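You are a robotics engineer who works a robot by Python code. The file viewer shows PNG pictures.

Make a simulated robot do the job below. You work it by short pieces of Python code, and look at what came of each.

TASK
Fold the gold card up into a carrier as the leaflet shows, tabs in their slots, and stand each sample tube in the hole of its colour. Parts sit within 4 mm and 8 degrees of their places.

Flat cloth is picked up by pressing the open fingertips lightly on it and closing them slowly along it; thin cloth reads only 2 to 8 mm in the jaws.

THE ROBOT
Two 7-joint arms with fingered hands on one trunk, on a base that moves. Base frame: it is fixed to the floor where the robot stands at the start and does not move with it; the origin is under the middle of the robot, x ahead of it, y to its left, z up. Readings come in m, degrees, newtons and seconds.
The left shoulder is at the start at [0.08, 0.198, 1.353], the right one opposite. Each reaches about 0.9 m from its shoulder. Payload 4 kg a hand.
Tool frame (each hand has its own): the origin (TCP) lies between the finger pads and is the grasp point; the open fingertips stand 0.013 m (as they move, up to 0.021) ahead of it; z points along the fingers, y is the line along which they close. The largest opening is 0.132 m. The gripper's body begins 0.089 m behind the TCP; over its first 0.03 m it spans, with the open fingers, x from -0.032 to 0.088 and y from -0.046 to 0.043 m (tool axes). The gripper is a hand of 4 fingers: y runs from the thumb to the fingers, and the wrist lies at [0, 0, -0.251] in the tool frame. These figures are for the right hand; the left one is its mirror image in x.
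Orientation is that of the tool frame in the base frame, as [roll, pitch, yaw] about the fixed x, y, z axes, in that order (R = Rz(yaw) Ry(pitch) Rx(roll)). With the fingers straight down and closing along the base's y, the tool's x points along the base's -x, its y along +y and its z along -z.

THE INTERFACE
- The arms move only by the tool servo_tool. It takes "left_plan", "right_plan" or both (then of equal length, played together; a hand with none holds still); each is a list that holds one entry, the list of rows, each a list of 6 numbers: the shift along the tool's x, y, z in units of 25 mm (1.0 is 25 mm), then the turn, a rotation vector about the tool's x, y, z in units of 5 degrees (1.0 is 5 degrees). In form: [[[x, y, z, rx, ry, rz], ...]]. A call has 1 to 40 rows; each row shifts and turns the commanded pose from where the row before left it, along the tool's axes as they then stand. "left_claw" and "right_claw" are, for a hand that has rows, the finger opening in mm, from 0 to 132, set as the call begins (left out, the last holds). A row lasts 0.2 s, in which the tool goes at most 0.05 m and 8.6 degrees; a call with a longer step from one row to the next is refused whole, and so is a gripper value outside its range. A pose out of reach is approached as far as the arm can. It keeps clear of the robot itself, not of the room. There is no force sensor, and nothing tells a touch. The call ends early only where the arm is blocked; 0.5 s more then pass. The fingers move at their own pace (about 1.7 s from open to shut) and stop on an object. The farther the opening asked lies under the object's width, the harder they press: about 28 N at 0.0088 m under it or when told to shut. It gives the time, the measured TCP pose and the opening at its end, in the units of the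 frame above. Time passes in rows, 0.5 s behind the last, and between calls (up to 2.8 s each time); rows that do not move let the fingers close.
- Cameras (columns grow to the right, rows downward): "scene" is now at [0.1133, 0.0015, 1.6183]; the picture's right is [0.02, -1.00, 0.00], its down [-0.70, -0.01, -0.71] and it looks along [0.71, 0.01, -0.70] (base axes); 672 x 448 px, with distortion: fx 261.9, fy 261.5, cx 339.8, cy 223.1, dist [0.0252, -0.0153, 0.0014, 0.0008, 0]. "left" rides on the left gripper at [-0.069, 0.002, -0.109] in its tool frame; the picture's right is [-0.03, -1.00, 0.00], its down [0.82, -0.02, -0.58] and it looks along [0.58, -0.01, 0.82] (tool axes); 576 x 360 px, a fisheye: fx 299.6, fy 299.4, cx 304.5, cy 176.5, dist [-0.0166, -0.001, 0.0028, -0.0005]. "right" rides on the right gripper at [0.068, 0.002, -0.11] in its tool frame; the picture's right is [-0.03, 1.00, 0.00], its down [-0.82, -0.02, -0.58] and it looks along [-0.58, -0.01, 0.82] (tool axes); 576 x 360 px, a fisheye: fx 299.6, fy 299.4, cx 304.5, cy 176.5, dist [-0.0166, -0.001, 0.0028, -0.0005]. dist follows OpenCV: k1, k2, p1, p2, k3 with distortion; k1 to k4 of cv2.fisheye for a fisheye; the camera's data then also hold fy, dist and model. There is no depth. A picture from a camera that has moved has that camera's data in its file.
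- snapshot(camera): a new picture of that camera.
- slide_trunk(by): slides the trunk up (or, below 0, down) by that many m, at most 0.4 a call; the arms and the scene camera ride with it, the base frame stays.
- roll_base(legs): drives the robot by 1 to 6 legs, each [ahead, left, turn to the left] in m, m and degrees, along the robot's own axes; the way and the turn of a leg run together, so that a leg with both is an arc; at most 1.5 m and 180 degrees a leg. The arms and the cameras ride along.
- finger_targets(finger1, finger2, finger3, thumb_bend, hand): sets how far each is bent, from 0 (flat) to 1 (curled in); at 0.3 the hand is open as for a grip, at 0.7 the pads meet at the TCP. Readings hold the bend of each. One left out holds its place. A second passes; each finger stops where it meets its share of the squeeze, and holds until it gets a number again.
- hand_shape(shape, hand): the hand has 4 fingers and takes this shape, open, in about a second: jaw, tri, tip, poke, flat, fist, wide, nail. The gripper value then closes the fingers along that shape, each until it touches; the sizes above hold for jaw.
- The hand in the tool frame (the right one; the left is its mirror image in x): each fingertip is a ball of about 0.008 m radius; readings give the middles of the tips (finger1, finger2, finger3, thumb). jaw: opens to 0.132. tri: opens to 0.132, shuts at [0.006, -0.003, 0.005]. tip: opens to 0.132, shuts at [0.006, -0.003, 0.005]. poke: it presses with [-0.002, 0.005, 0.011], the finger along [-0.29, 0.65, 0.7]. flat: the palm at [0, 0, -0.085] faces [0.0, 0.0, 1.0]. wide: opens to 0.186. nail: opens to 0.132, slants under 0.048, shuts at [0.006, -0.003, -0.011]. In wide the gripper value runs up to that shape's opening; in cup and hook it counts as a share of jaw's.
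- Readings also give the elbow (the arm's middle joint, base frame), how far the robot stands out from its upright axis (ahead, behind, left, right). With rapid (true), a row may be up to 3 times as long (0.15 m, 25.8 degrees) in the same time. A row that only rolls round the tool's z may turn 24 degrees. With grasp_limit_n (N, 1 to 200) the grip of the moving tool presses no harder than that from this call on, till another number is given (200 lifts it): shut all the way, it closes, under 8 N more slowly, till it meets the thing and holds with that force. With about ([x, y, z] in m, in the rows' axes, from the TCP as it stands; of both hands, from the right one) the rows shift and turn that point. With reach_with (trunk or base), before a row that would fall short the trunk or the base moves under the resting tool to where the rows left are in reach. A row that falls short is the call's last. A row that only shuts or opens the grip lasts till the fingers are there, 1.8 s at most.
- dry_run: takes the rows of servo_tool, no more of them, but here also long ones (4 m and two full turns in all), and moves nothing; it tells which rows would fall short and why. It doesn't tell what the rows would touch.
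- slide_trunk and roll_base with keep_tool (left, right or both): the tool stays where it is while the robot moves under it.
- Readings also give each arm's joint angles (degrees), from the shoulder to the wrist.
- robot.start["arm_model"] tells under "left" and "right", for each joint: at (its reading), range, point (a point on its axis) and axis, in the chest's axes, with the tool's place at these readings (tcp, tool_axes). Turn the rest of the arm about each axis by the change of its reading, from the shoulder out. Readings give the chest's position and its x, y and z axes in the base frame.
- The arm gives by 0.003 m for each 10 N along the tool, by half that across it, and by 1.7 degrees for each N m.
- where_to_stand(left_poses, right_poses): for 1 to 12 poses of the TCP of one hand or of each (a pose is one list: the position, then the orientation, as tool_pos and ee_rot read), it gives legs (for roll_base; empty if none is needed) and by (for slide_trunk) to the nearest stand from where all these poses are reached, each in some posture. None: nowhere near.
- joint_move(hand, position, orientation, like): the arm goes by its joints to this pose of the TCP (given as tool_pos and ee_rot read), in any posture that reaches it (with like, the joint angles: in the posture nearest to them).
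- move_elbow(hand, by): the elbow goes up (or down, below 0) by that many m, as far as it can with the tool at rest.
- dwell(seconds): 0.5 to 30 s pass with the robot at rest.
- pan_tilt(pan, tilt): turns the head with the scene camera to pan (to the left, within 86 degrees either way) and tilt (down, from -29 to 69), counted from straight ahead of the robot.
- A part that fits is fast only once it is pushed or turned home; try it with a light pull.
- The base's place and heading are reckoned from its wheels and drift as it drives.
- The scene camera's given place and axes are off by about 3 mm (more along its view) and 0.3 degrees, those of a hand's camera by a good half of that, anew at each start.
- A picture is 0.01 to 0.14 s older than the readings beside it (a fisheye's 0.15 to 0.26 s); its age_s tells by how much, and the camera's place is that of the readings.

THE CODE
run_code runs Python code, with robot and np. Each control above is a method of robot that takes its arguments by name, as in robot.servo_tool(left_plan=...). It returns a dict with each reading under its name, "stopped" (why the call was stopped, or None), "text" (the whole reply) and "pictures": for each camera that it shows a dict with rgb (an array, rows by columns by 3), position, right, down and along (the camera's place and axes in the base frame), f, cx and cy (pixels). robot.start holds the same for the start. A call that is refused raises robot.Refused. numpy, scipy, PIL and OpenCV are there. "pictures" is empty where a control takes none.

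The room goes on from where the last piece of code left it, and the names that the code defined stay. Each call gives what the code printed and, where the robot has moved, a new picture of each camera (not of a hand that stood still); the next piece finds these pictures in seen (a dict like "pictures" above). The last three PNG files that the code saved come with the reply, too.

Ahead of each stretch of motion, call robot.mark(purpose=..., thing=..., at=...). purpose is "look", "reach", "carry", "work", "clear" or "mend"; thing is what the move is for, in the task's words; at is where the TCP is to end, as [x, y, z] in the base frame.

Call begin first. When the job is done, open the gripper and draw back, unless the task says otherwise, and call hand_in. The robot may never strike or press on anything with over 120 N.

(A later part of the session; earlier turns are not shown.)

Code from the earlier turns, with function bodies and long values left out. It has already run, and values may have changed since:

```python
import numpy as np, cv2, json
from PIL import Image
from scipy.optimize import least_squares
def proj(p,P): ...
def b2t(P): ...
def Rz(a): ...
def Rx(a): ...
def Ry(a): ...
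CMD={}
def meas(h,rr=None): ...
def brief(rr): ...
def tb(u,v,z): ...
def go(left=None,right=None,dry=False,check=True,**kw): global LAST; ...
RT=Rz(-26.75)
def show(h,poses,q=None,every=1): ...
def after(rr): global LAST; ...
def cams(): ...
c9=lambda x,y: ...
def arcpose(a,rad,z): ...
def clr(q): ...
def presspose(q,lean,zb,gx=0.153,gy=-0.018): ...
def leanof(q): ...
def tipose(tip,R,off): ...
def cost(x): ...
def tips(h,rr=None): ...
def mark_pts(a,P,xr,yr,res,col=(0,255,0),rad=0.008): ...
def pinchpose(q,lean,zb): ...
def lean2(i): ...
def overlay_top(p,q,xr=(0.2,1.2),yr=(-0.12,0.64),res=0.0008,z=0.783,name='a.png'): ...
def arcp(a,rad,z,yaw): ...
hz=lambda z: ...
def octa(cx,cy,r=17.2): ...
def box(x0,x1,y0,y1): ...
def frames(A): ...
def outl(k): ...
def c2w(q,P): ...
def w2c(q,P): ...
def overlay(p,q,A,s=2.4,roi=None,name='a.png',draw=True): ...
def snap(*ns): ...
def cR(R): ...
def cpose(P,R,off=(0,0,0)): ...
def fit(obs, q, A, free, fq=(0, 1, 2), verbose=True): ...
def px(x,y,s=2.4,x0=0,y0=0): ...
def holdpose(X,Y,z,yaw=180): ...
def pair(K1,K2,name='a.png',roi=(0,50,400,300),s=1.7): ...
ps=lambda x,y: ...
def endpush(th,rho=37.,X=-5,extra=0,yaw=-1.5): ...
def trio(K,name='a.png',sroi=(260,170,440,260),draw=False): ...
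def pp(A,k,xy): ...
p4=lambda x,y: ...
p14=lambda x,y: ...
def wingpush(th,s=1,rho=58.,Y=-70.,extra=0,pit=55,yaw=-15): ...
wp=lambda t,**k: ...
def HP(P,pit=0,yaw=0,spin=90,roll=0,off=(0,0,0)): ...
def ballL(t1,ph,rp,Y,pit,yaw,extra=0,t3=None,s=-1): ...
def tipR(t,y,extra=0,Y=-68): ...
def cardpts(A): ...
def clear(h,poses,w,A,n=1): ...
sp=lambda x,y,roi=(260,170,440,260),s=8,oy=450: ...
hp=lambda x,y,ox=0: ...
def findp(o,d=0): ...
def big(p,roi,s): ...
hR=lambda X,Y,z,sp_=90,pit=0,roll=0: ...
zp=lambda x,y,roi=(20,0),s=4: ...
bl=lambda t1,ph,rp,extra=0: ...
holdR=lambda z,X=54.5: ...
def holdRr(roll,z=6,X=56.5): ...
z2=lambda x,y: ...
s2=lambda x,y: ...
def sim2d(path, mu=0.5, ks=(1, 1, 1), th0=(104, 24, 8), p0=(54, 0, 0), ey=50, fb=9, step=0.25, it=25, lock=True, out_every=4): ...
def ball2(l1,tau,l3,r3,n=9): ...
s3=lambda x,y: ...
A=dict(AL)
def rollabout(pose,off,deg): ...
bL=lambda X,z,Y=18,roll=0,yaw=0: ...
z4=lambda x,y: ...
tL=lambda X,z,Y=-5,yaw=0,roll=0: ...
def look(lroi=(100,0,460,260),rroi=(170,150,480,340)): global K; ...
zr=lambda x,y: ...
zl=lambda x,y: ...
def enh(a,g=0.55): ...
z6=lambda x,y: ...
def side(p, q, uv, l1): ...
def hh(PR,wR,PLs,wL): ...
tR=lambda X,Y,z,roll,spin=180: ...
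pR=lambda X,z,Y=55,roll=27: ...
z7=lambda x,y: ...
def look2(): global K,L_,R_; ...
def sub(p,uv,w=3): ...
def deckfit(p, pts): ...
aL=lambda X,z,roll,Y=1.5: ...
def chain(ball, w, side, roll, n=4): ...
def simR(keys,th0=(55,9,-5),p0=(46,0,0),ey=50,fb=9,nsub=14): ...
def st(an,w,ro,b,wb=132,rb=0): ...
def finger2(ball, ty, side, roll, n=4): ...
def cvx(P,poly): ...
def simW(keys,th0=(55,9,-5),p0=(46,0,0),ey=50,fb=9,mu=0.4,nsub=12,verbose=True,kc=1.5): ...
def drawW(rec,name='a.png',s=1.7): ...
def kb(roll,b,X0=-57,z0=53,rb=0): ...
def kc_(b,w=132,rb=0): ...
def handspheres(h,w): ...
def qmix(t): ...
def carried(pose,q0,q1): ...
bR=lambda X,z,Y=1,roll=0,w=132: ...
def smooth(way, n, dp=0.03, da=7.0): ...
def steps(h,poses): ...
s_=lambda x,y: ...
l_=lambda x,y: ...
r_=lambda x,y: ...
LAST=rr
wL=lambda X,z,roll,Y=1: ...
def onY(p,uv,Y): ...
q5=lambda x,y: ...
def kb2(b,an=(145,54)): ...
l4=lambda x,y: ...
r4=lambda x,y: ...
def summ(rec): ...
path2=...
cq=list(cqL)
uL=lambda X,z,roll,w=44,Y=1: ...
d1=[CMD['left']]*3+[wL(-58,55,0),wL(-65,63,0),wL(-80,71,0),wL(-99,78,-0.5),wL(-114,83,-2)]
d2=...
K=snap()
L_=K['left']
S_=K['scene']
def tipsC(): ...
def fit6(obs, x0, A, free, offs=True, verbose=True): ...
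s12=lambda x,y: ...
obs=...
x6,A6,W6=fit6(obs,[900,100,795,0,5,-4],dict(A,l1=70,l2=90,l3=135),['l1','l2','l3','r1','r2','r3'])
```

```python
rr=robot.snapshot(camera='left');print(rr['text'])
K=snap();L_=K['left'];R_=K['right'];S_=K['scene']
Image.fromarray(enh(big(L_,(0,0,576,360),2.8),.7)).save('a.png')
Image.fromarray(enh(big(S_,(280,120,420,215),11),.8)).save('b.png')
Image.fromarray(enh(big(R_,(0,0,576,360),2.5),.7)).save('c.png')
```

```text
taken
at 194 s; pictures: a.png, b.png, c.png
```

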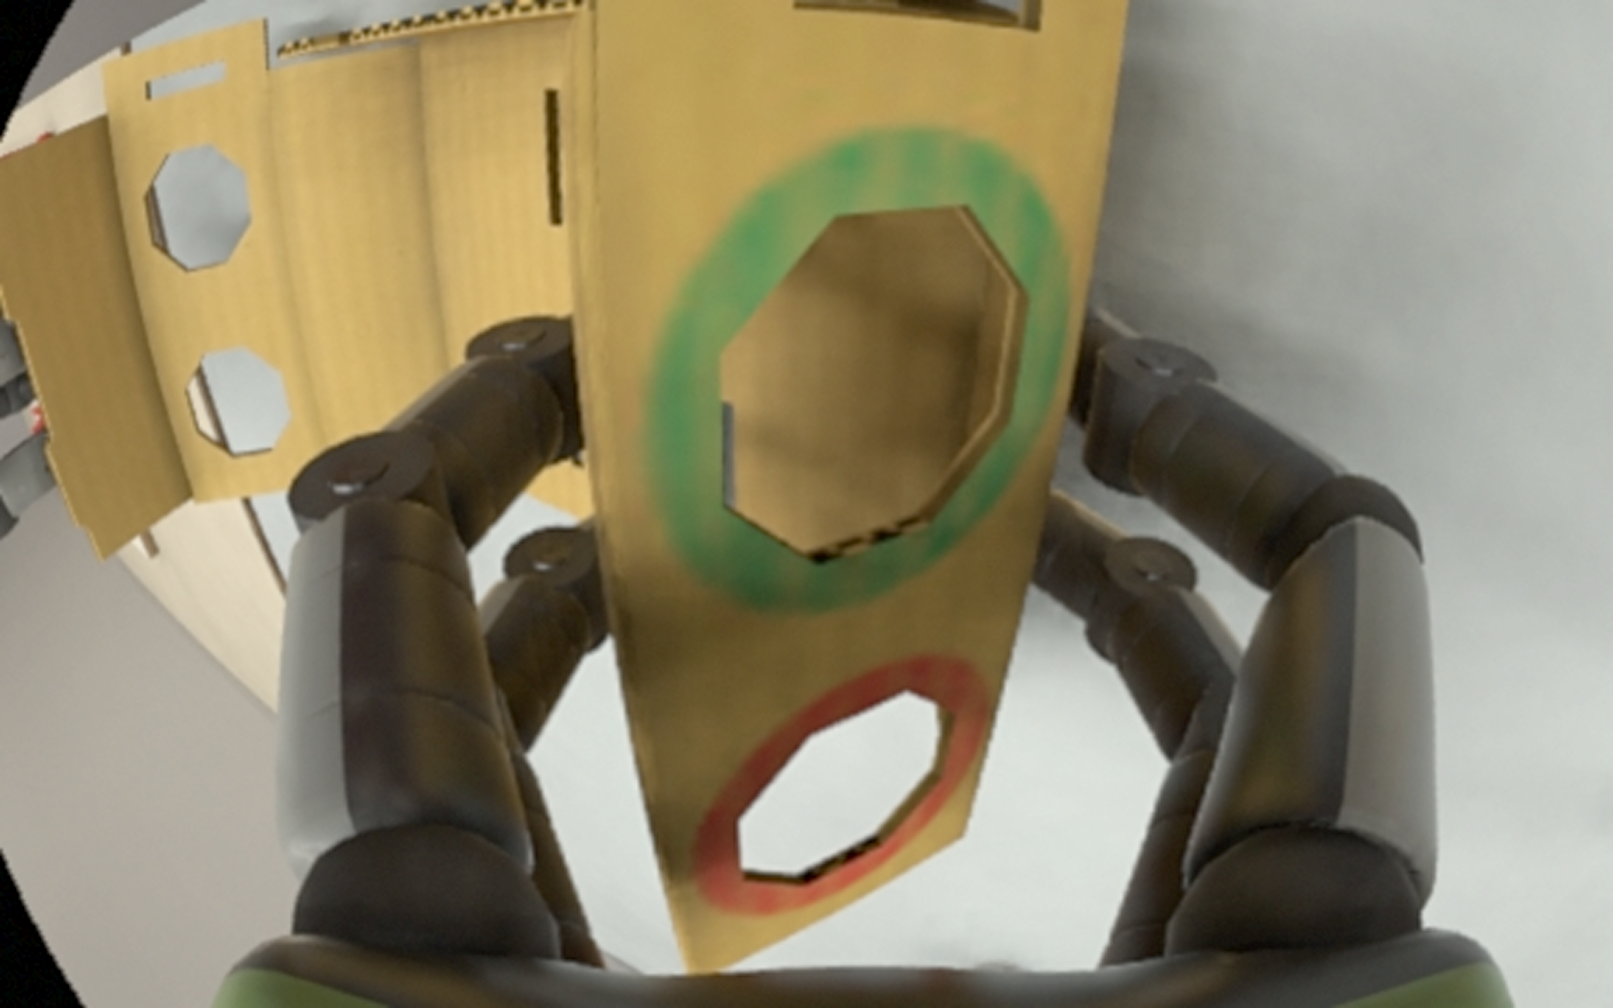

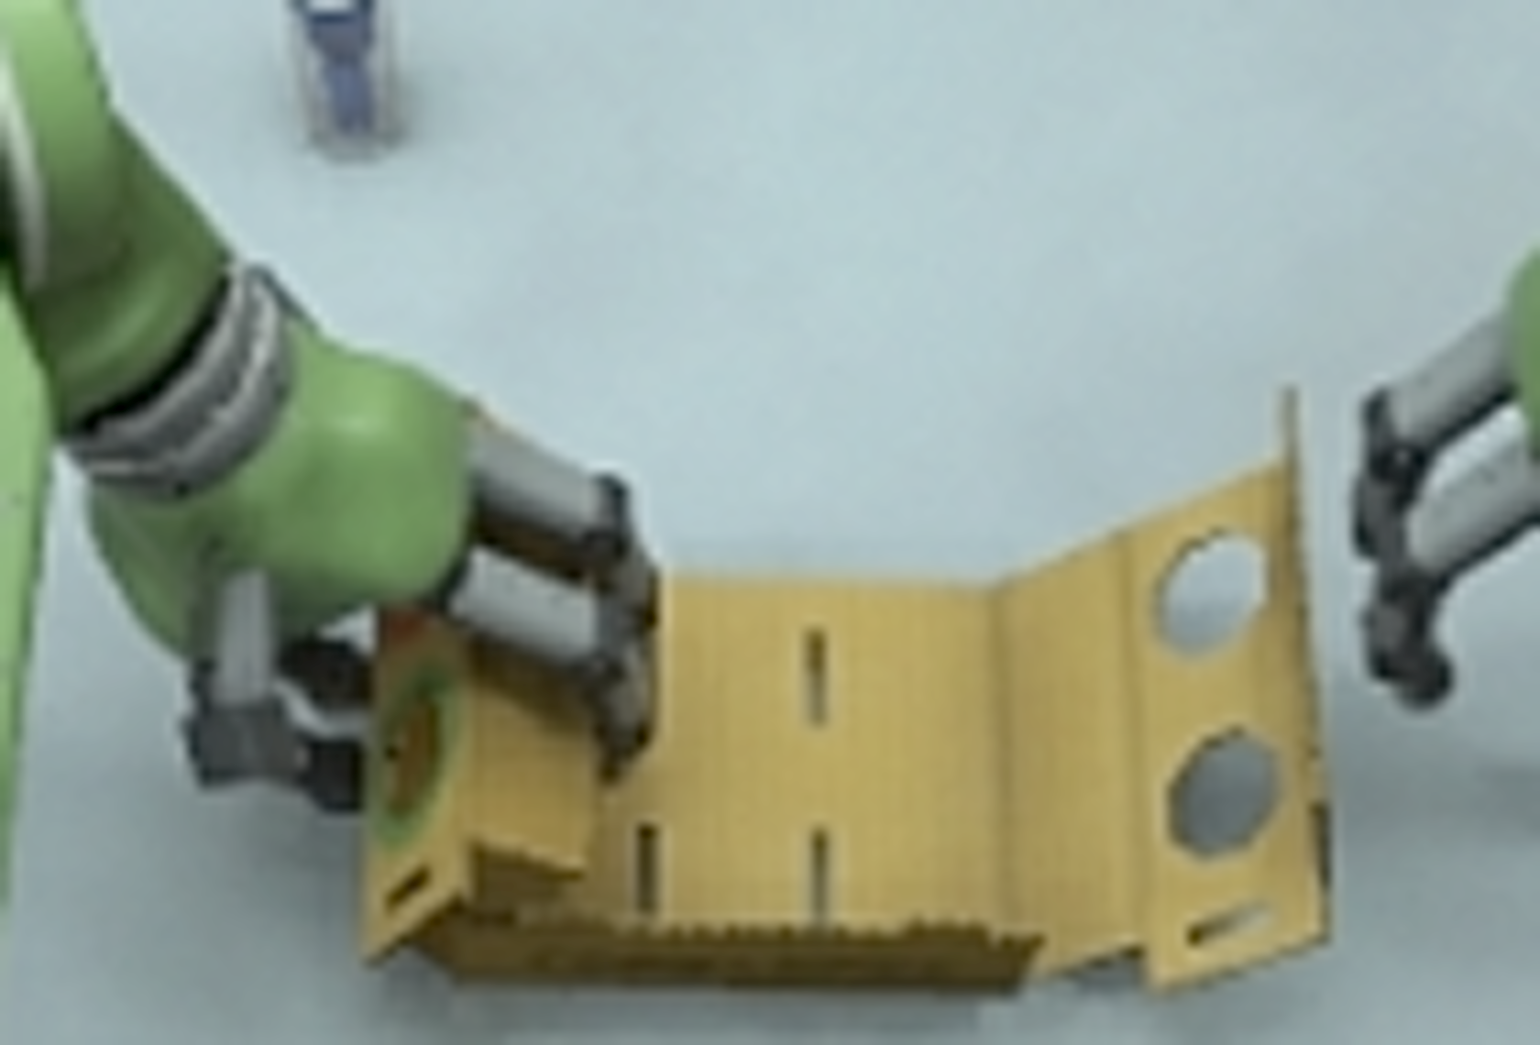

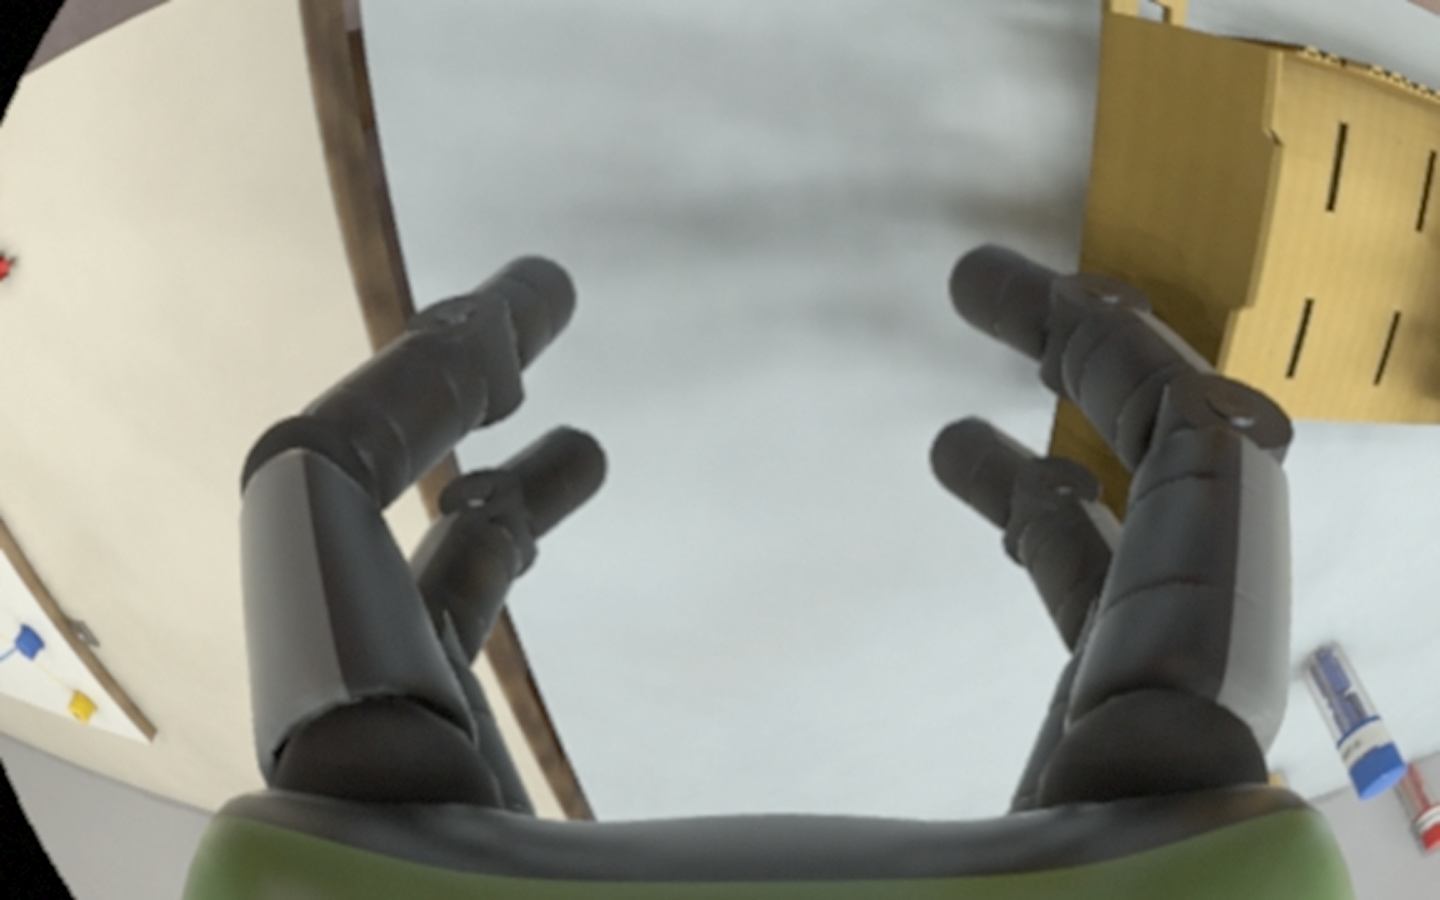

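```python
s11=lambda x,y:zp(x,y,(280,120),11)
obs=[(L_,'base',(24,-46.5,1),l_(551,90)),(L_,'base',(24,-15.5,1),l_(556,225)),(L_,'r2',(26.7,-28.5,1),l_(199,207)),(L_,'r2',(26.7,31,1),l_(239,402)),(L_,'r2',(53.7,-77,1),l_(104,66)),(L_,'r2',(0,-77,1),l_(265,19)),(L_,'r3',(43.5,57,1),l_(104,559)),(L_,'r2',(53.7,63.5,1),l_(196,502)),
(L_,'l2',(26.7+7.1,-28.5-17.2,-1.2),l_(835,215)),(L_,'l2',(26.7-7.1,-28.5-17.2,-1.2),l_(967,206)),(L_,'l2',(26.7-17.2,-28.5-7.1,-1.2),l_(1028,297)),(L_,'l2',(26.7-7.1,-28.5+17.2,-1.2),l_(930,524)),(L_,'l2',(26.7+7.1,-28.5+17.2,-1.2),l_(820,563)),(L_,'l2',(26.7+17.2,-28.5+7.1,-1.2),l_(722,507)),(L_,'l2',(26.7+17.2,-28.5-7.1,-1.2),l_(720,362)),(L_,'l2',(-1,63.5,-1.2),l_(964,835)),
(R_,'base',(24,-46.5,1),r_(1344,124)),(R_,'base',(24,-15.5,1),r_(1331,211)),(R_,'base',(24,15.5,1),r_(1309,299)),(R_,'base',(24,46.5,1),r_(1290,377)),(R_,'base',(-24,-46.5,1),r_(1433,152)),(R_,'base',(-24,46.5,1),r_(1378,384)),(R_,'r3',(43.5,-58,-1),r_(1270,52)),
(S_,'base',(24,46.5,1),s11(817,630)),(S_,'base',(24,15.5,1),s11(819,725)),(S_,'base',(24,-15.5,1),s11(820,830)),(S_,'base',(-24,-15.5,1),s11(648,825)),(S_,'base',(77,63.5,1),s11(997,585)),(S_,'base',(77,-64.5,-1),s11(1017,992)),(S_,'base',(-77,-64.5,-1),s11(455,985)),
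(S_,'l2',(0,-77,-1),s11(363,965)),(S_,'l2',(53.7,-77,-1),s11(468,888)),(S_,'l3',(43.5,-58,-1),s11(587,868)),(S_,'r2',(0,-77,1),s11(1153,993)),(S_,'r2',(53.7,-77,1),s11(1330,938)),(S_,'r3',(43.5,57,1),s11(1288,385))]
x6,A6,W6=fit6(obs,[880,90,790,0,0,-1],dict(A,l1=85,l2=50,l3=110),['l1','l2','l3','r1','r2','r3'])
print(b2t(W6([(-77,-63.5,0),(-77,63.5,0),(77,63.5,0),(77,-63.5,0)])).round(4))
for k,xy in(('l1',(44.3,0)),('l2',(53.7,0)),('l3',(46.5,0))): print(k,pp(A6,k,xy).round(1),w2c(cq,W6(pp(A6,k,xy))).round(1))
K2=snap();Image.fromarray(enh(big(K2['left'],(0,0,576,360),2.8),.7)).save('a.png')
```

```text
[885.6  95.6 790.8   3.5   6.2   0.3   1.5   0.3] {'e': 89.0, 'r1': 52.2, 'r2': -4.1, 'r3': 56.8, 'l1': 53.4, 'l2': 60.5, 'l3': 105.5} res [[-1.0, 1.5], [-0.6, 0.4], [0.3, 0.1], [0.7, -1.2], [0.1, -1.1], [0.2, -0.9], [-1.4, -0.9], [1.7, -0.4], [-0.4, 0.7], [-0.8, -0.5], [-0.3, -0.7], [-0.4, -0.7], [-0.5, 0.3], [1.2, 0.0], [0.6, -2.2], [2.0, -1.1], [0.7, 3.4], [-0.0, 3.1], [1.3, 0.9], [0.3, 0.6], [1.4, 3.4], [0.2, 1.3], [0.3, 8.5], [0.8, 0.8], [0.6, 0.8], [0.6, -0.6], [1.1, -1.4], [0.4, 1.8], [-1.0, 1.3], [0.7, -2.7], [-1.0, -2.3], [-3.4, -2.1], [-0.3, -1.1], [-2.2, 0.2], [-1.7, 0.4], [1.0, 2.0], [0.5, 0.6]]
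[[0.8089 0.0319 0.7952]
 [0.8092 0.1586 0.8029]
 [0.9623 0.1593 0.7863]
 [0.962  0.0325 0.7787]]
l1 [[-103.4    0.    35.6]] [[-98.4  -1.8  54.7]]
l2 [[-81.6   0.   84.7]] [[-71.4  -4.7 101.1]]
l3 [[-45.7   0.   55.1]] [[-38.9  -2.7  67.9]]
at 194 s; pictures: a.png
```

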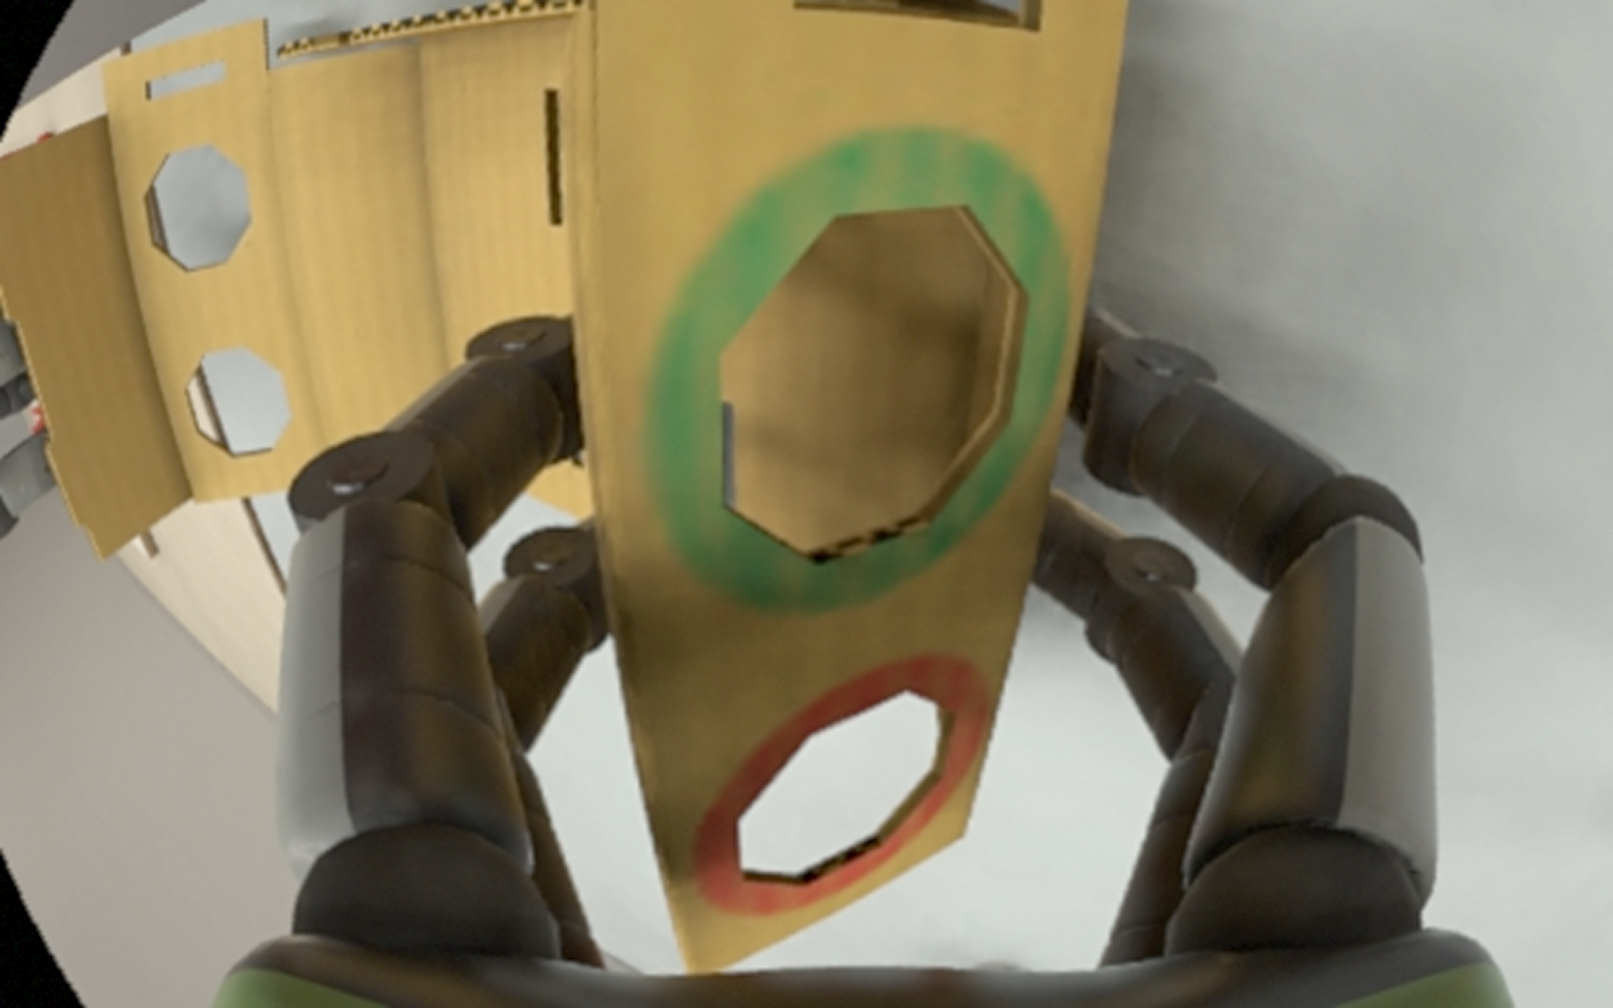

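```python
tP=lambda X,z,roll,Y=1: HP([X,Y,z],0,0,270,roll)
m1=[tP(-62.5,41.5,-24.5),tP(-64,40,-22),tP(-66,38,-18),tP(-69,36,-14),tP(-72,34,-10),tP(-74,33,-7),tP(-75,32,-5)]
steps('left',m1)
robot.mark(purpose='mend',thing='gold card (let it settle on the table)',at=[float(x) for x in m1[-1][0]])
go(left=m1,left_claw=100)
print(LAST['left_fingertips'],LAST['left_bend'])
K=snap();L_=K['left'];R_=K['right'];S_=K['scene'];A.update(r1=52,r2=-3,r3=57,l1=53,l2=60,l3=103)
trio(K,sroi=(270,130,450,220),draw=True);tipsC()
```

```text
left mm [0, 2, 3, 4, 4, 2, 1] deg [0.5, 2.5, 4.0, 4.0, 4.0, 3.0, 2.0]
t 195.8 stopped None
  left pos [ 1.2362 -0.5266  0.8148] err mm [-1.7 -0.7  0.3] deg [-0.2  0.1 -0. ] w 0.0997 q [-15.4, 4.3, 36.9, 69.1, 131.3, 140.1, 52.8]
  right pos [ 1.5007 -0.6572  0.8771] err mm [-1.   3.  -0.4] deg [0.4 0.3 0.2] w 0.0645 q [5.7, -7.1, 64.2, 57.2, 117.4, 151.2, 21.6]
NOTE ["left joints allow a turn about the tool's z of: [240.0, -120.0]"]
[[-0.0183, 0.0578, 0.0061], [0.0168, 0.058, 0.0057], [0.0188, -0.0576, 0.0068], [-0.0185, -0.0576, 0.0059]] [0.4, 0.4, 0.4, 0.41]
left [[-18.1, -18.7, 31.3], [-17.9, 16.4, 31.6], [-133.0, 18.4, 20.4], [-133.1, -18.9, 21.5]]
right [[178.4, -15.9, 89.7], [178.8, 19.8, 89.1], [258.8, 20.5, 89.5], [258.9, -15.3, 90.1]]
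at 196 s; pictures: scene, left, a.png
```

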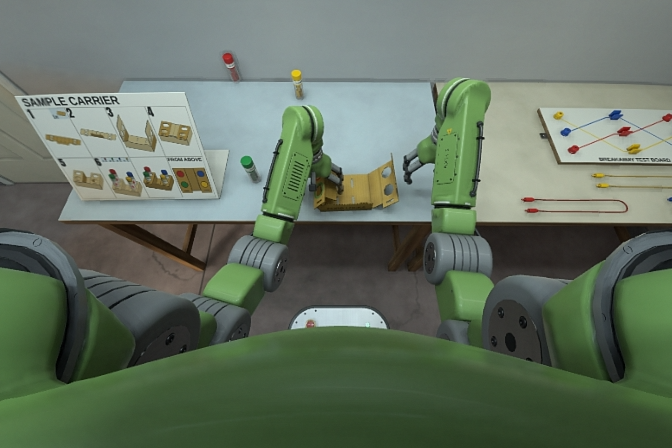

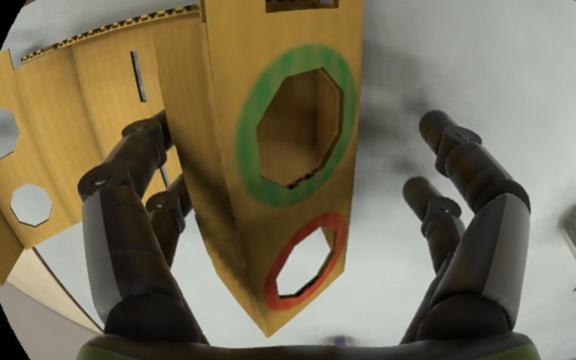

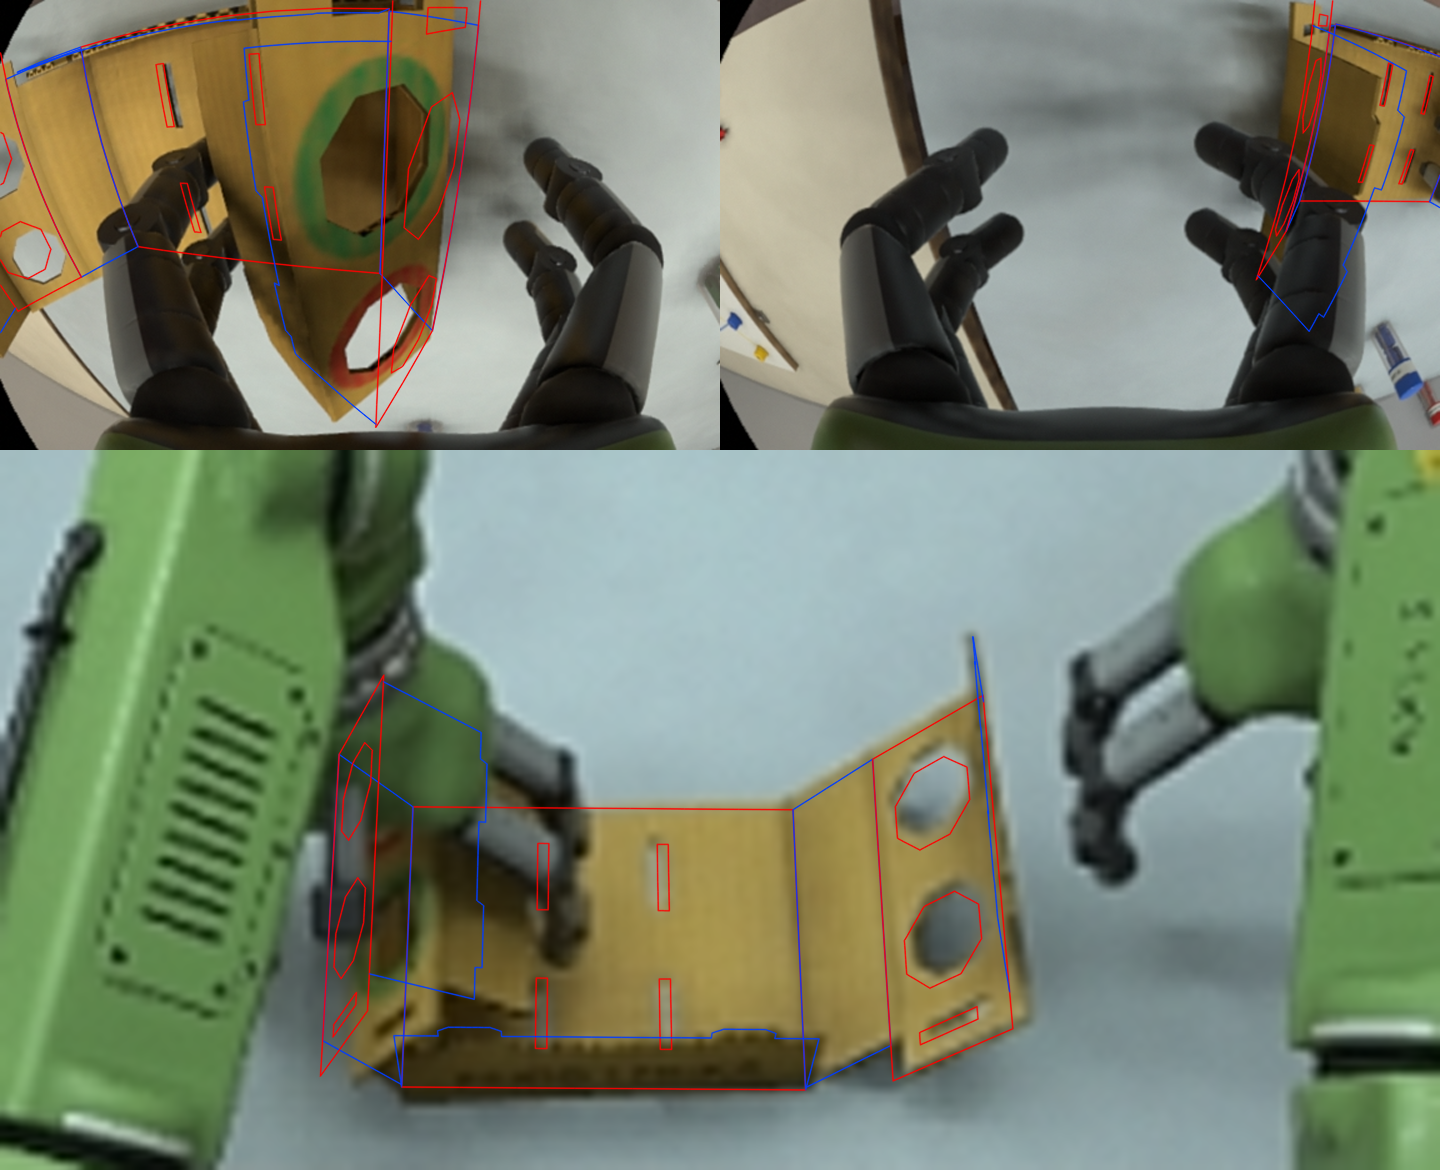

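```python
Image.fromarray(enh(big(L_,(0,0,576,360),2.8),.7)).save('a.png')
Image.fromarray(enh(big(S_,(300,145,420,220),12),.8)).save('b.png')
Image.fromarray(enh(big(R_,(376,0,576,200),5),.7)).save('c.png')
```

```text
at 196 s; pictures: a.png, b.png, c.png
```

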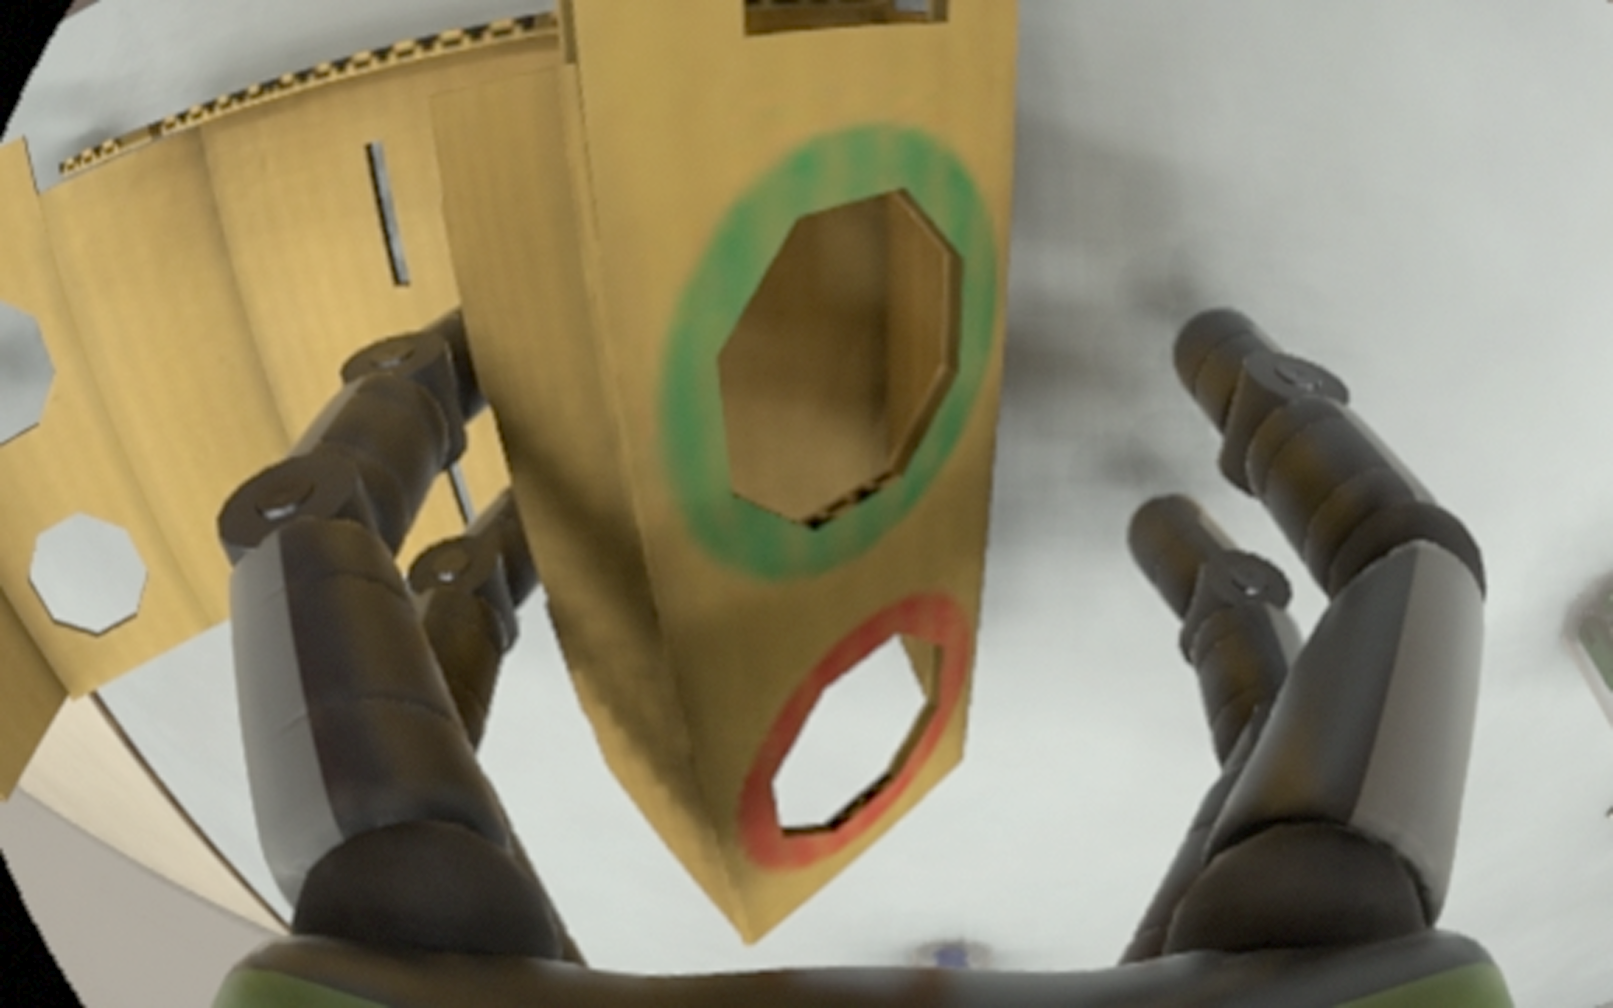

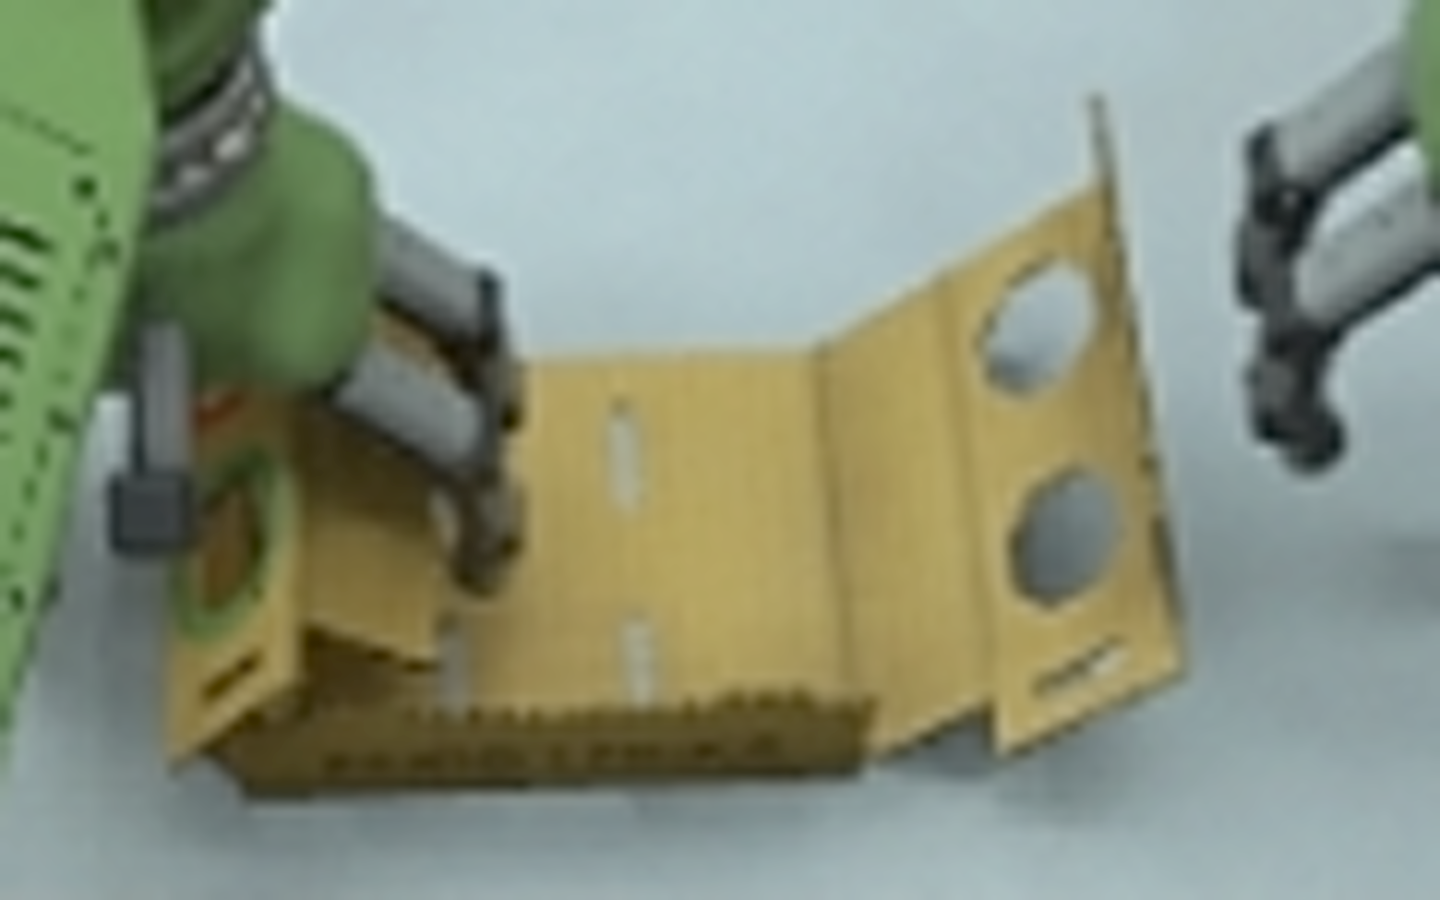

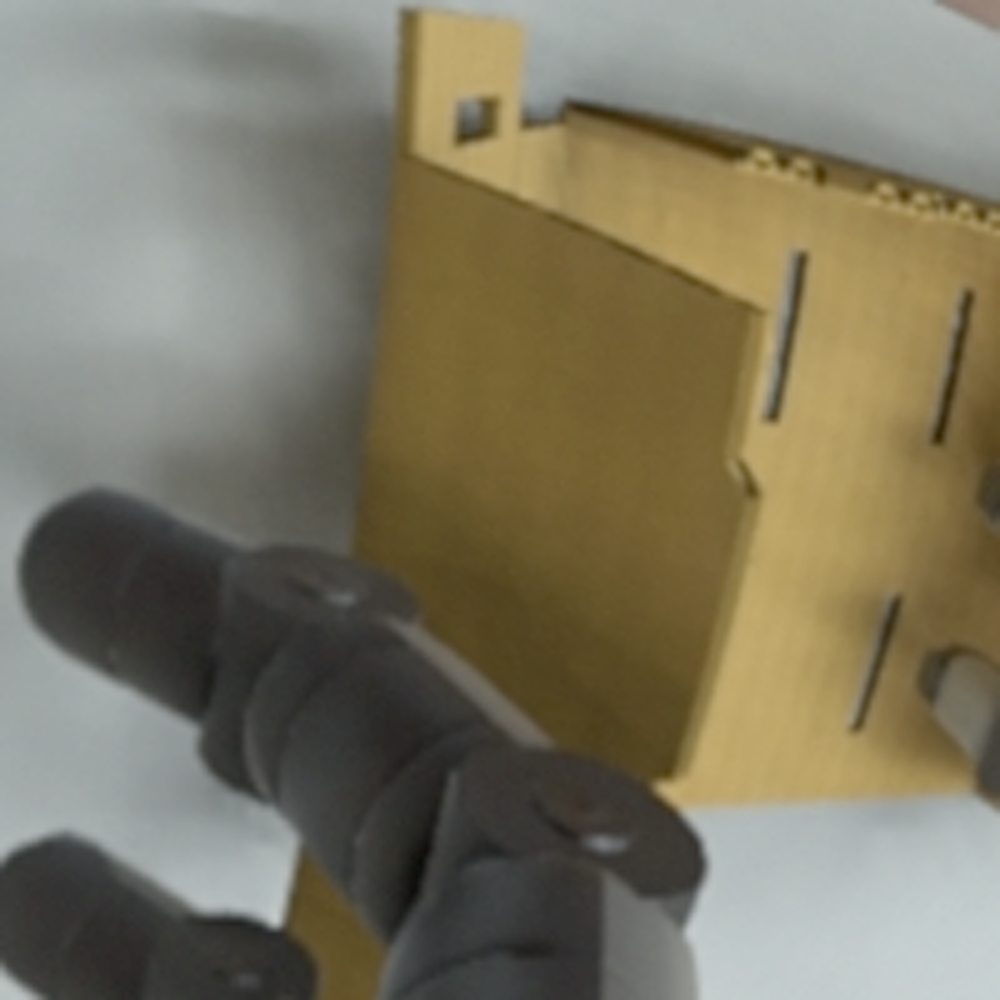

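```python
s12=lambda x,y:zp(x,y,(300,145),12);q5=lambda x,y:zp(x,y,(376,0),5)
oL=[(L_,'base',(24,-46.5,1),l_(374,143)),(L_,'base',(24,-15.5,1),l_(402,285)),(L_,'r2',(26.7,31,1),l_(88,573)),(L_,'r2',(0,-77,1),l_(25,138)),(L_,'r2',(53.7,63.5,1),l_(73,698)),(L_,'r3',(43.5,57,1),l_(5,800)),
(L_,'l2',(26.7+7.1,-28.5-17.2,-1.2),l_(799,218)),(L_,'l2',(26.7-7.1,-28.5-17.2,-1.2),l_(904,188)),(L_,'l2',(26.7-17.2,-28.5-7.1,-1.2),l_(962,258)),(L_,'l2',(26.7-7.1,-28.5+17.2,-1.2),l_(902,476)),(L_,'l2',(26.7+7.1,-28.5+17.2,-1.2),l_(815,529)),(L_,'l2',(26.7+17.2,-28.5+7.1,-1.2),l_(733,493)),(L_,'l2',(26.7+17.2,-28.5-7.1,-1.2),l_(717,362)),(L_,'l2',(-1,63.5,-1.2),l_(962,757)),(L_,'l2',(54.7,63.5,-1.2),l_(752,944)),(L_,'l3',(43.5,-58,-1),l_(430,95)),(L_,'l3',(43.5,57,-1),l_(606,765))]
oR=[(R_,'base',(24,-46.5,1),q5(798,252)),(R_,'base',(24,-15.5,1),q5(770,421)),(R_,'base',(-24,-46.5,1),q5(968,290)),(R_,'base',(-24,-15.5,1),q5(938,443)),(R_,'base',(-24,15.5,1),q5(896,595)),(R_,'base',(-24,46.5,1),q5(855,731)),(R_,'base',(77,-63.5,1),q5(566,108)),(R_,'r3',(43.5,-58,-1),q5(752,310)),(R_,'r2',(53.7,-77,1),q5(415,10)),(R_,'r2',(0,-77,1),q5(522,26))]
oS=[(S_,'base',(24,46.5,1),s12(622,403)),(S_,'base',(24,15.5,1),s12(628,514)),(S_,'base',(24,-15.5,1),s12(637,618)),(S_,'base',(-24,-15.5,1),s12(452,625)),(S_,'base',(77,63.5,1),s12(820,348)),(S_,'base',(77,-64.5,-1),s12(866,775)),(S_,'base',(-77,-64.5,-1),s12(243,800)),
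(S_,'l2',(0,-77,-1),s12(170,768)),(S_,'l2',(53.7,-77,-1),s12(300,680)),(S_,'l3',(43.5,-58,-1),s12(437,660)),(S_,'r2',(0,-77,1),s12(1002,755)),(S_,'r2',(53.7,-77,1),s12(1187,668)),(S_,'r3',(43.5,57,1),s12(1094,92)),(S_,'r1',(44.3,63.5,1),s12(942,277))]
x6,A6,W6=fit6(oL+oR+oS,[885,95,783,0,0,2],dict(A,l1=65,l2=60,l3=103),['l1','l2','l3','r1','r2','r3'])
qL,AL=fit(oL,cq,A6,['l1','l2','l3','r1','r2','r3']);qR,AR=fit(oR,cq,A6,['r1','r2','r3']);qS,AS=fit(oS,cq,A6,['l1','l2','l3','r1','r2','r3'])
for k,xy in(('l1',(44.3,0)),('l2',(53.7,0)),('l3',(46.5,0))): print(k,pp(AL,k,xy).round(1))
```

```text
[881.4  95.  780.6   0.    2.7   2.7   1.3  -0. ] {'e': 89.0, 'r1': 49.4, 'r2': 0.4, 'r3': 59.5, 'l1': 64.7, 'l2': 60.7, 'l3': 96.9} res [[-1.7, 1.2], [-1.2, 0.2], [-0.5, -2.1], [-0.1, -2.9], [0.0, -1.0], [0.1, -1.0], [-0.1, -0.3], [-0.5, -0.4], [-0.8, -0.3], [-0.6, -0.6], [0.1, 0.1], [0.7, 0.1], [0.9, -1.6], [0.4, -0.8], [-0.8, 2.0], [0.1, 3.5], [-0.1, -1.6], [0.3, 1.8], [0.1, 1.2], [0.7, 2.2], [0.5, 2.0], [1.4, 0.5], [1.2, 0.3], [0.2, 1.6], [-0.6, 1.8], [2.0, 0.6], [0.3, 0.0], [0.8, 1.2], [0.9, -0.7], [0.6, -1.1], [0.8, -1.9], [-0.5, 1.3], [-1.5, 0.8], [1.9, -1.9], [-0.1, -1.4], [-0.3, -1.6], [0.3, -0.5], [-0.8, 0.8], [-1.4, 1.7], [-0.8, 2.0], [-0.1, 1.0], [0.2, -0.1]]
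[0.8774 0.0952 2.773  0.7825] {'e': 89.0, 'r1': 37.0, 'r2': 11.5, 'r3': 58.1, 'l1': 72.6, 'l2': 55.7, 'l3': 96.4} res [[0.6, 2.1], [1.4, 2.2], [-0.8, -1.3], [-0.7, -1.7], [-0.1, 0.1], [-0.0, 0.2], [-0.2, 0.2], [-0.6, 0.1], [-0.8, 0.0], [-0.5, -0.6], [0.2, 0.0], [0.8, 0.0], [0.9, -1.3], [0.8, -1.0], [-0.6, 1.3], [-0.0, 4.4], [0.0, -1.8]]
[0.8847 0.0935 2.9034 0.7825] {'e': 89.0, 'r1': 46.8, 'r2': -0.2, 'r3': 59.5, 'l1': 64.7, 'l2': 60.7, 'l3': 96.9} res [[-0.0, 0.5], [-0.2, 0.5], [-0.5, 0.2], [-0.6, 0.3], [0.4, -0.9], [0.3, -0.8], [0.5, 0.4], [-0.0, 2.0], [-0.1, -1.7], [0.2, -1.8]]
[0.8845 0.0933 2.9834 0.7825] {'e': 89.0, 'r1': 45.7, 'r2': 1.9, 'r3': 58.1, 'l1': 68.6, 'l2': 58.0, 'l3': 97.3} res [[0.0, 0.6], [0.2, -0.4], [0.1, -0.5], [0.1, -0.5], [-0.5, 0.1], [-0.7, 0.0], [0.8, -0.0], [0.2, 0.2], [-0.2, -0.1], [0.2, 0.3], [0.0, 0.0], [-0.2, 0.3], [0.0, 0.1], [-0.0, -0.1]]
l1 [[-90.2   0.   42.3]]
l2 [[-56.9   0.   84.4]]
l3 [[-23.9   0.   51.7]]
at 196 s; pictures: none, as the robot has not moved
```

```python
cqL=[0.8795,0.0948,2.85,0.7825];cqR=[0.8847,0.0935,2.9,0.7825];cq=list(cqL);A.update(l1=69,l2=57,l3=97,r1=46,r2=1,r3=59)
print(w2c(cq,meas('left')[0]),w2c(cqR,meas('right')[0]));tipsC()
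h1=smooth([CMD['left'],tP(-69,19,0)],4)
clear('left',h1,100,A,n=3)
for y in(30,25,21):
    clear('left',[tP(-69,19,0),tP(-69,11,0)],2*(y-8),A,n=6)
    S,nm=handspheres('left',2*(y-8));T,R=tP(-69,15,0);c=w2c(cq,T+S[:,:3]/1000@R.T);print(y,'max X',(c[:52,0]+S[:52,3]).max().round(1))
cq=list(cqR)
sw=[bR(X,z,Y=0,roll=r,w=64) for X,z,_,r in path2[:12]]
cq=list(cqL);hh(sw,64,[tP(-69,15,0)]*len(sw),26)
go(left=h1,dry=True);show('right',sw,every=2)
```

```text
[-70.6453   3.152   32.3   ] [218.9507  -7.7237  94.6   ]
left [[-13.5, -18.1, 31.3], [-11.6, 17.0, 31.6], [-126.4, 24.8, 20.4], [-128.4, -12.5, 21.5]]
right [[182.8, -25.1, 89.7], [185.0, 10.5, 89.1], [265.0, 7.1, 89.5], [263.3, -28.6, 90.1]]
0:f1.5/l3 2,f2.5/l3 3,f2.0/base 20 | 1:f1.5/l3 2,f2.5/l3 3,f2.0/base 14 | 2:f1.6/l3 2,f2.6/l3 2,f2.0/base 8 | 3:f2.6/l3 2,f1.6/l3 2,f2.0/base 5
0:f2.6/l3 -8,f1.6/l3 -7,f2.0/base 5,f1.0/base 5,f3.4/l2 6,th.4/l1 6 | 1:f2.7/l3 -6,f1.7/l3 -6,f2.0/base -3,f1.0/base -3,f3.5/l2 7,th.5/l1 7
30 max X -12.4
0:f1.7/l3 -8,f2.7/l3 -8,th.0/l1 2,f3.0/l1 2,f3.5/l2 3,th.5/l2 3 | 1:f2.8/l3 -7,f1.8/l3 -7,f2.0/base -3,f1.0/base -3,th.0/l1 5,f3.0/l1 5
25 max X -13.5
0:f1.7/l3 -9,f2.7/l3 -9,th.0/l1 -2,f3.0/l1 -2,f3.5/l2 1,th.5/l2 1 | 1:f2.8/l3 -8,f1.8/l3 -8,f2.0/base -3,f1.0/base -3,th.0/l1 1,f3.0/l1 1
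21 max X -14.5
0:wrist/wrist 176 | 1:wrist/wrist 150 | 2:palm/wrist 119 | 3:palm/wrist 91 | 4:f1.6/palm 64 | 5:f1.6/palm 43 | 6:f1.8/palm 32 | 7:f2.0/f2.8 26 | 8:f2.1/f2.8 19 | 9:f2.3/f2.8 16 | 10:f2.4/f2.8 14 | 11:f2.5/f2.8 13
every row is in reach
left fingertips at the last pose, as now bent (base frame): [[1.281, -0.569, 0.795], [1.296, -0.536, 0.795], [1.19, -0.489, 0.795], [1.175, -0.522, 0.795]]
[1.096 0.104 0.872] [  4.  -4.  61.  56. 118. 150.  21.] 0.0 [ 1.07 -0.19  1.03] [1.1  0.1  1.12]
[1.035 0.101 0.904] [ -4.  -6.  70.  52. 113. 156.  24.] 0.0 [ 1.05 -0.19  1.05] [1.03 0.1  1.15]
[0.975 0.098 0.901] [-10.  -4.  66.  54. 116. 157.  31.] 0.0 [ 1.04 -0.19  1.05] [0.99 0.1  1.15]
[0.941 0.096 0.875] [-12.  -0.  53.  63. 123. 153.  38.] 0.0 [ 1.03 -0.19  1.02] [0.97 0.1  1.12]
[0.933 0.096 0.842] [-12.   3.  42.  69. 129. 147.  44.] 0.0 [ 1.03 -0.19  1.  ] [0.97 0.1  1.09]
[0.932 0.096 0.823] [-13.   4.  37.  70. 130. 143.  47.] 0.0 [ 1.03 -0.19  0.99] [0.96 0.1  1.07]
[0.932 0.096 0.819] [-15.   4.  37.  69. 127. 143.  48.] 0.0 [ 1.02 -0.19  0.99] [0.94 0.1  1.07]
at 196 s; pictures: scene
```

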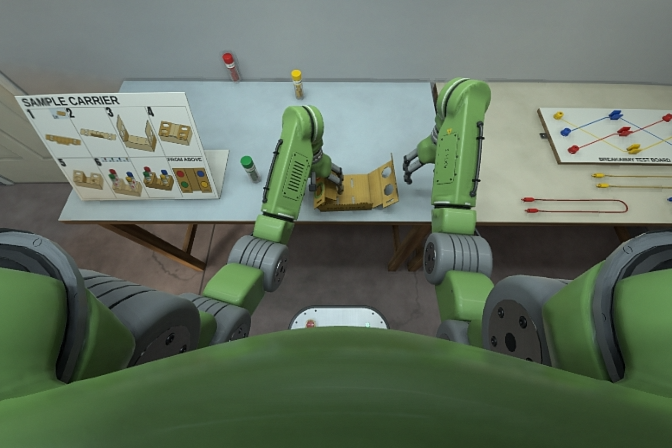

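```python
cq=list(cqL);h1=smooth([CMD['left'],tP(-69,19,1)],4)
robot.mark(purpose='mend',thing='gold card (hold it by its base)',at=[float(x) for x in tP(-69,9,1)[0]])
go(left=h1)
rr=robot.finger_targets(finger1=0.612,finger2=0.612,finger3=0.612,thumb_bend=0.612,hand='left');LAST=rr;brief(rr)
print(LAST['left_fingertips'],LAST['left_bend'])
K=snap();L_=K['left'];R_=K['right'];S_=K['scene']
trio(K,sroi=(270,130,450,220),draw=True);tipsC()
```

```text
t 197.0 stopped None
  left pos [ 1.2359 -0.5284  0.7998] err mm [-0.9  0.8 -1.7] deg [-0.  -0.   0.1] w 0.0997 q [-18.9, 5.4, 35.3, 67.4, 125.9, 138.8, 58.1]
  right pos [ 1.5007 -0.6573  0.8772] err mm [-1.   2.9 -0.3] deg [0.4 0.3 0.2] w 0.0645 q [5.7, -7.1, 64.2, 57.2, 117.4, 151.2, 21.6]
NOTE ["left joints allow a turn about the tool's z of: [240.0, -120.0]"]
t 198.3 stopped None
  left pos [ 1.2357 -0.5288  0.7994] err mm [-1.1  0.4 -2.1] deg [-0.  -0.   0.1] w 0.0221 q [-18.9, 5.2, 35.3, 67.5, 125.9, 138.8, 58.1]
  right pos [ 1.5007 -0.6572  0.8772] err mm [-1.   3.  -0.3] deg [0.4 0.3 0.2] w 0.0645 q [5.7, -7.1, 64.2, 57.2, 117.4, 151.2, 21.6]
[[-0.0184, 0.0147, 0.0043], [0.0173, 0.0245, 0.0064], [0.0178, -0.0228, 0.005], [-0.0175, -0.0223, 0.0043]] [0.66, 0.6, 0.61, 0.61]
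left [[-55.6, -17.4, 12.3], [-45.9, 18.3, 10.1], [-93.1, 18.7, 12.3], [-92.6, -16.6, 13.0]]
right [[182.8, -25.1, 89.8], [185.0, 10.5, 89.2], [265.0, 7.1, 89.6], [263.3, -28.6, 90.2]]
at 198 s; pictures: scene, left, a.png
```

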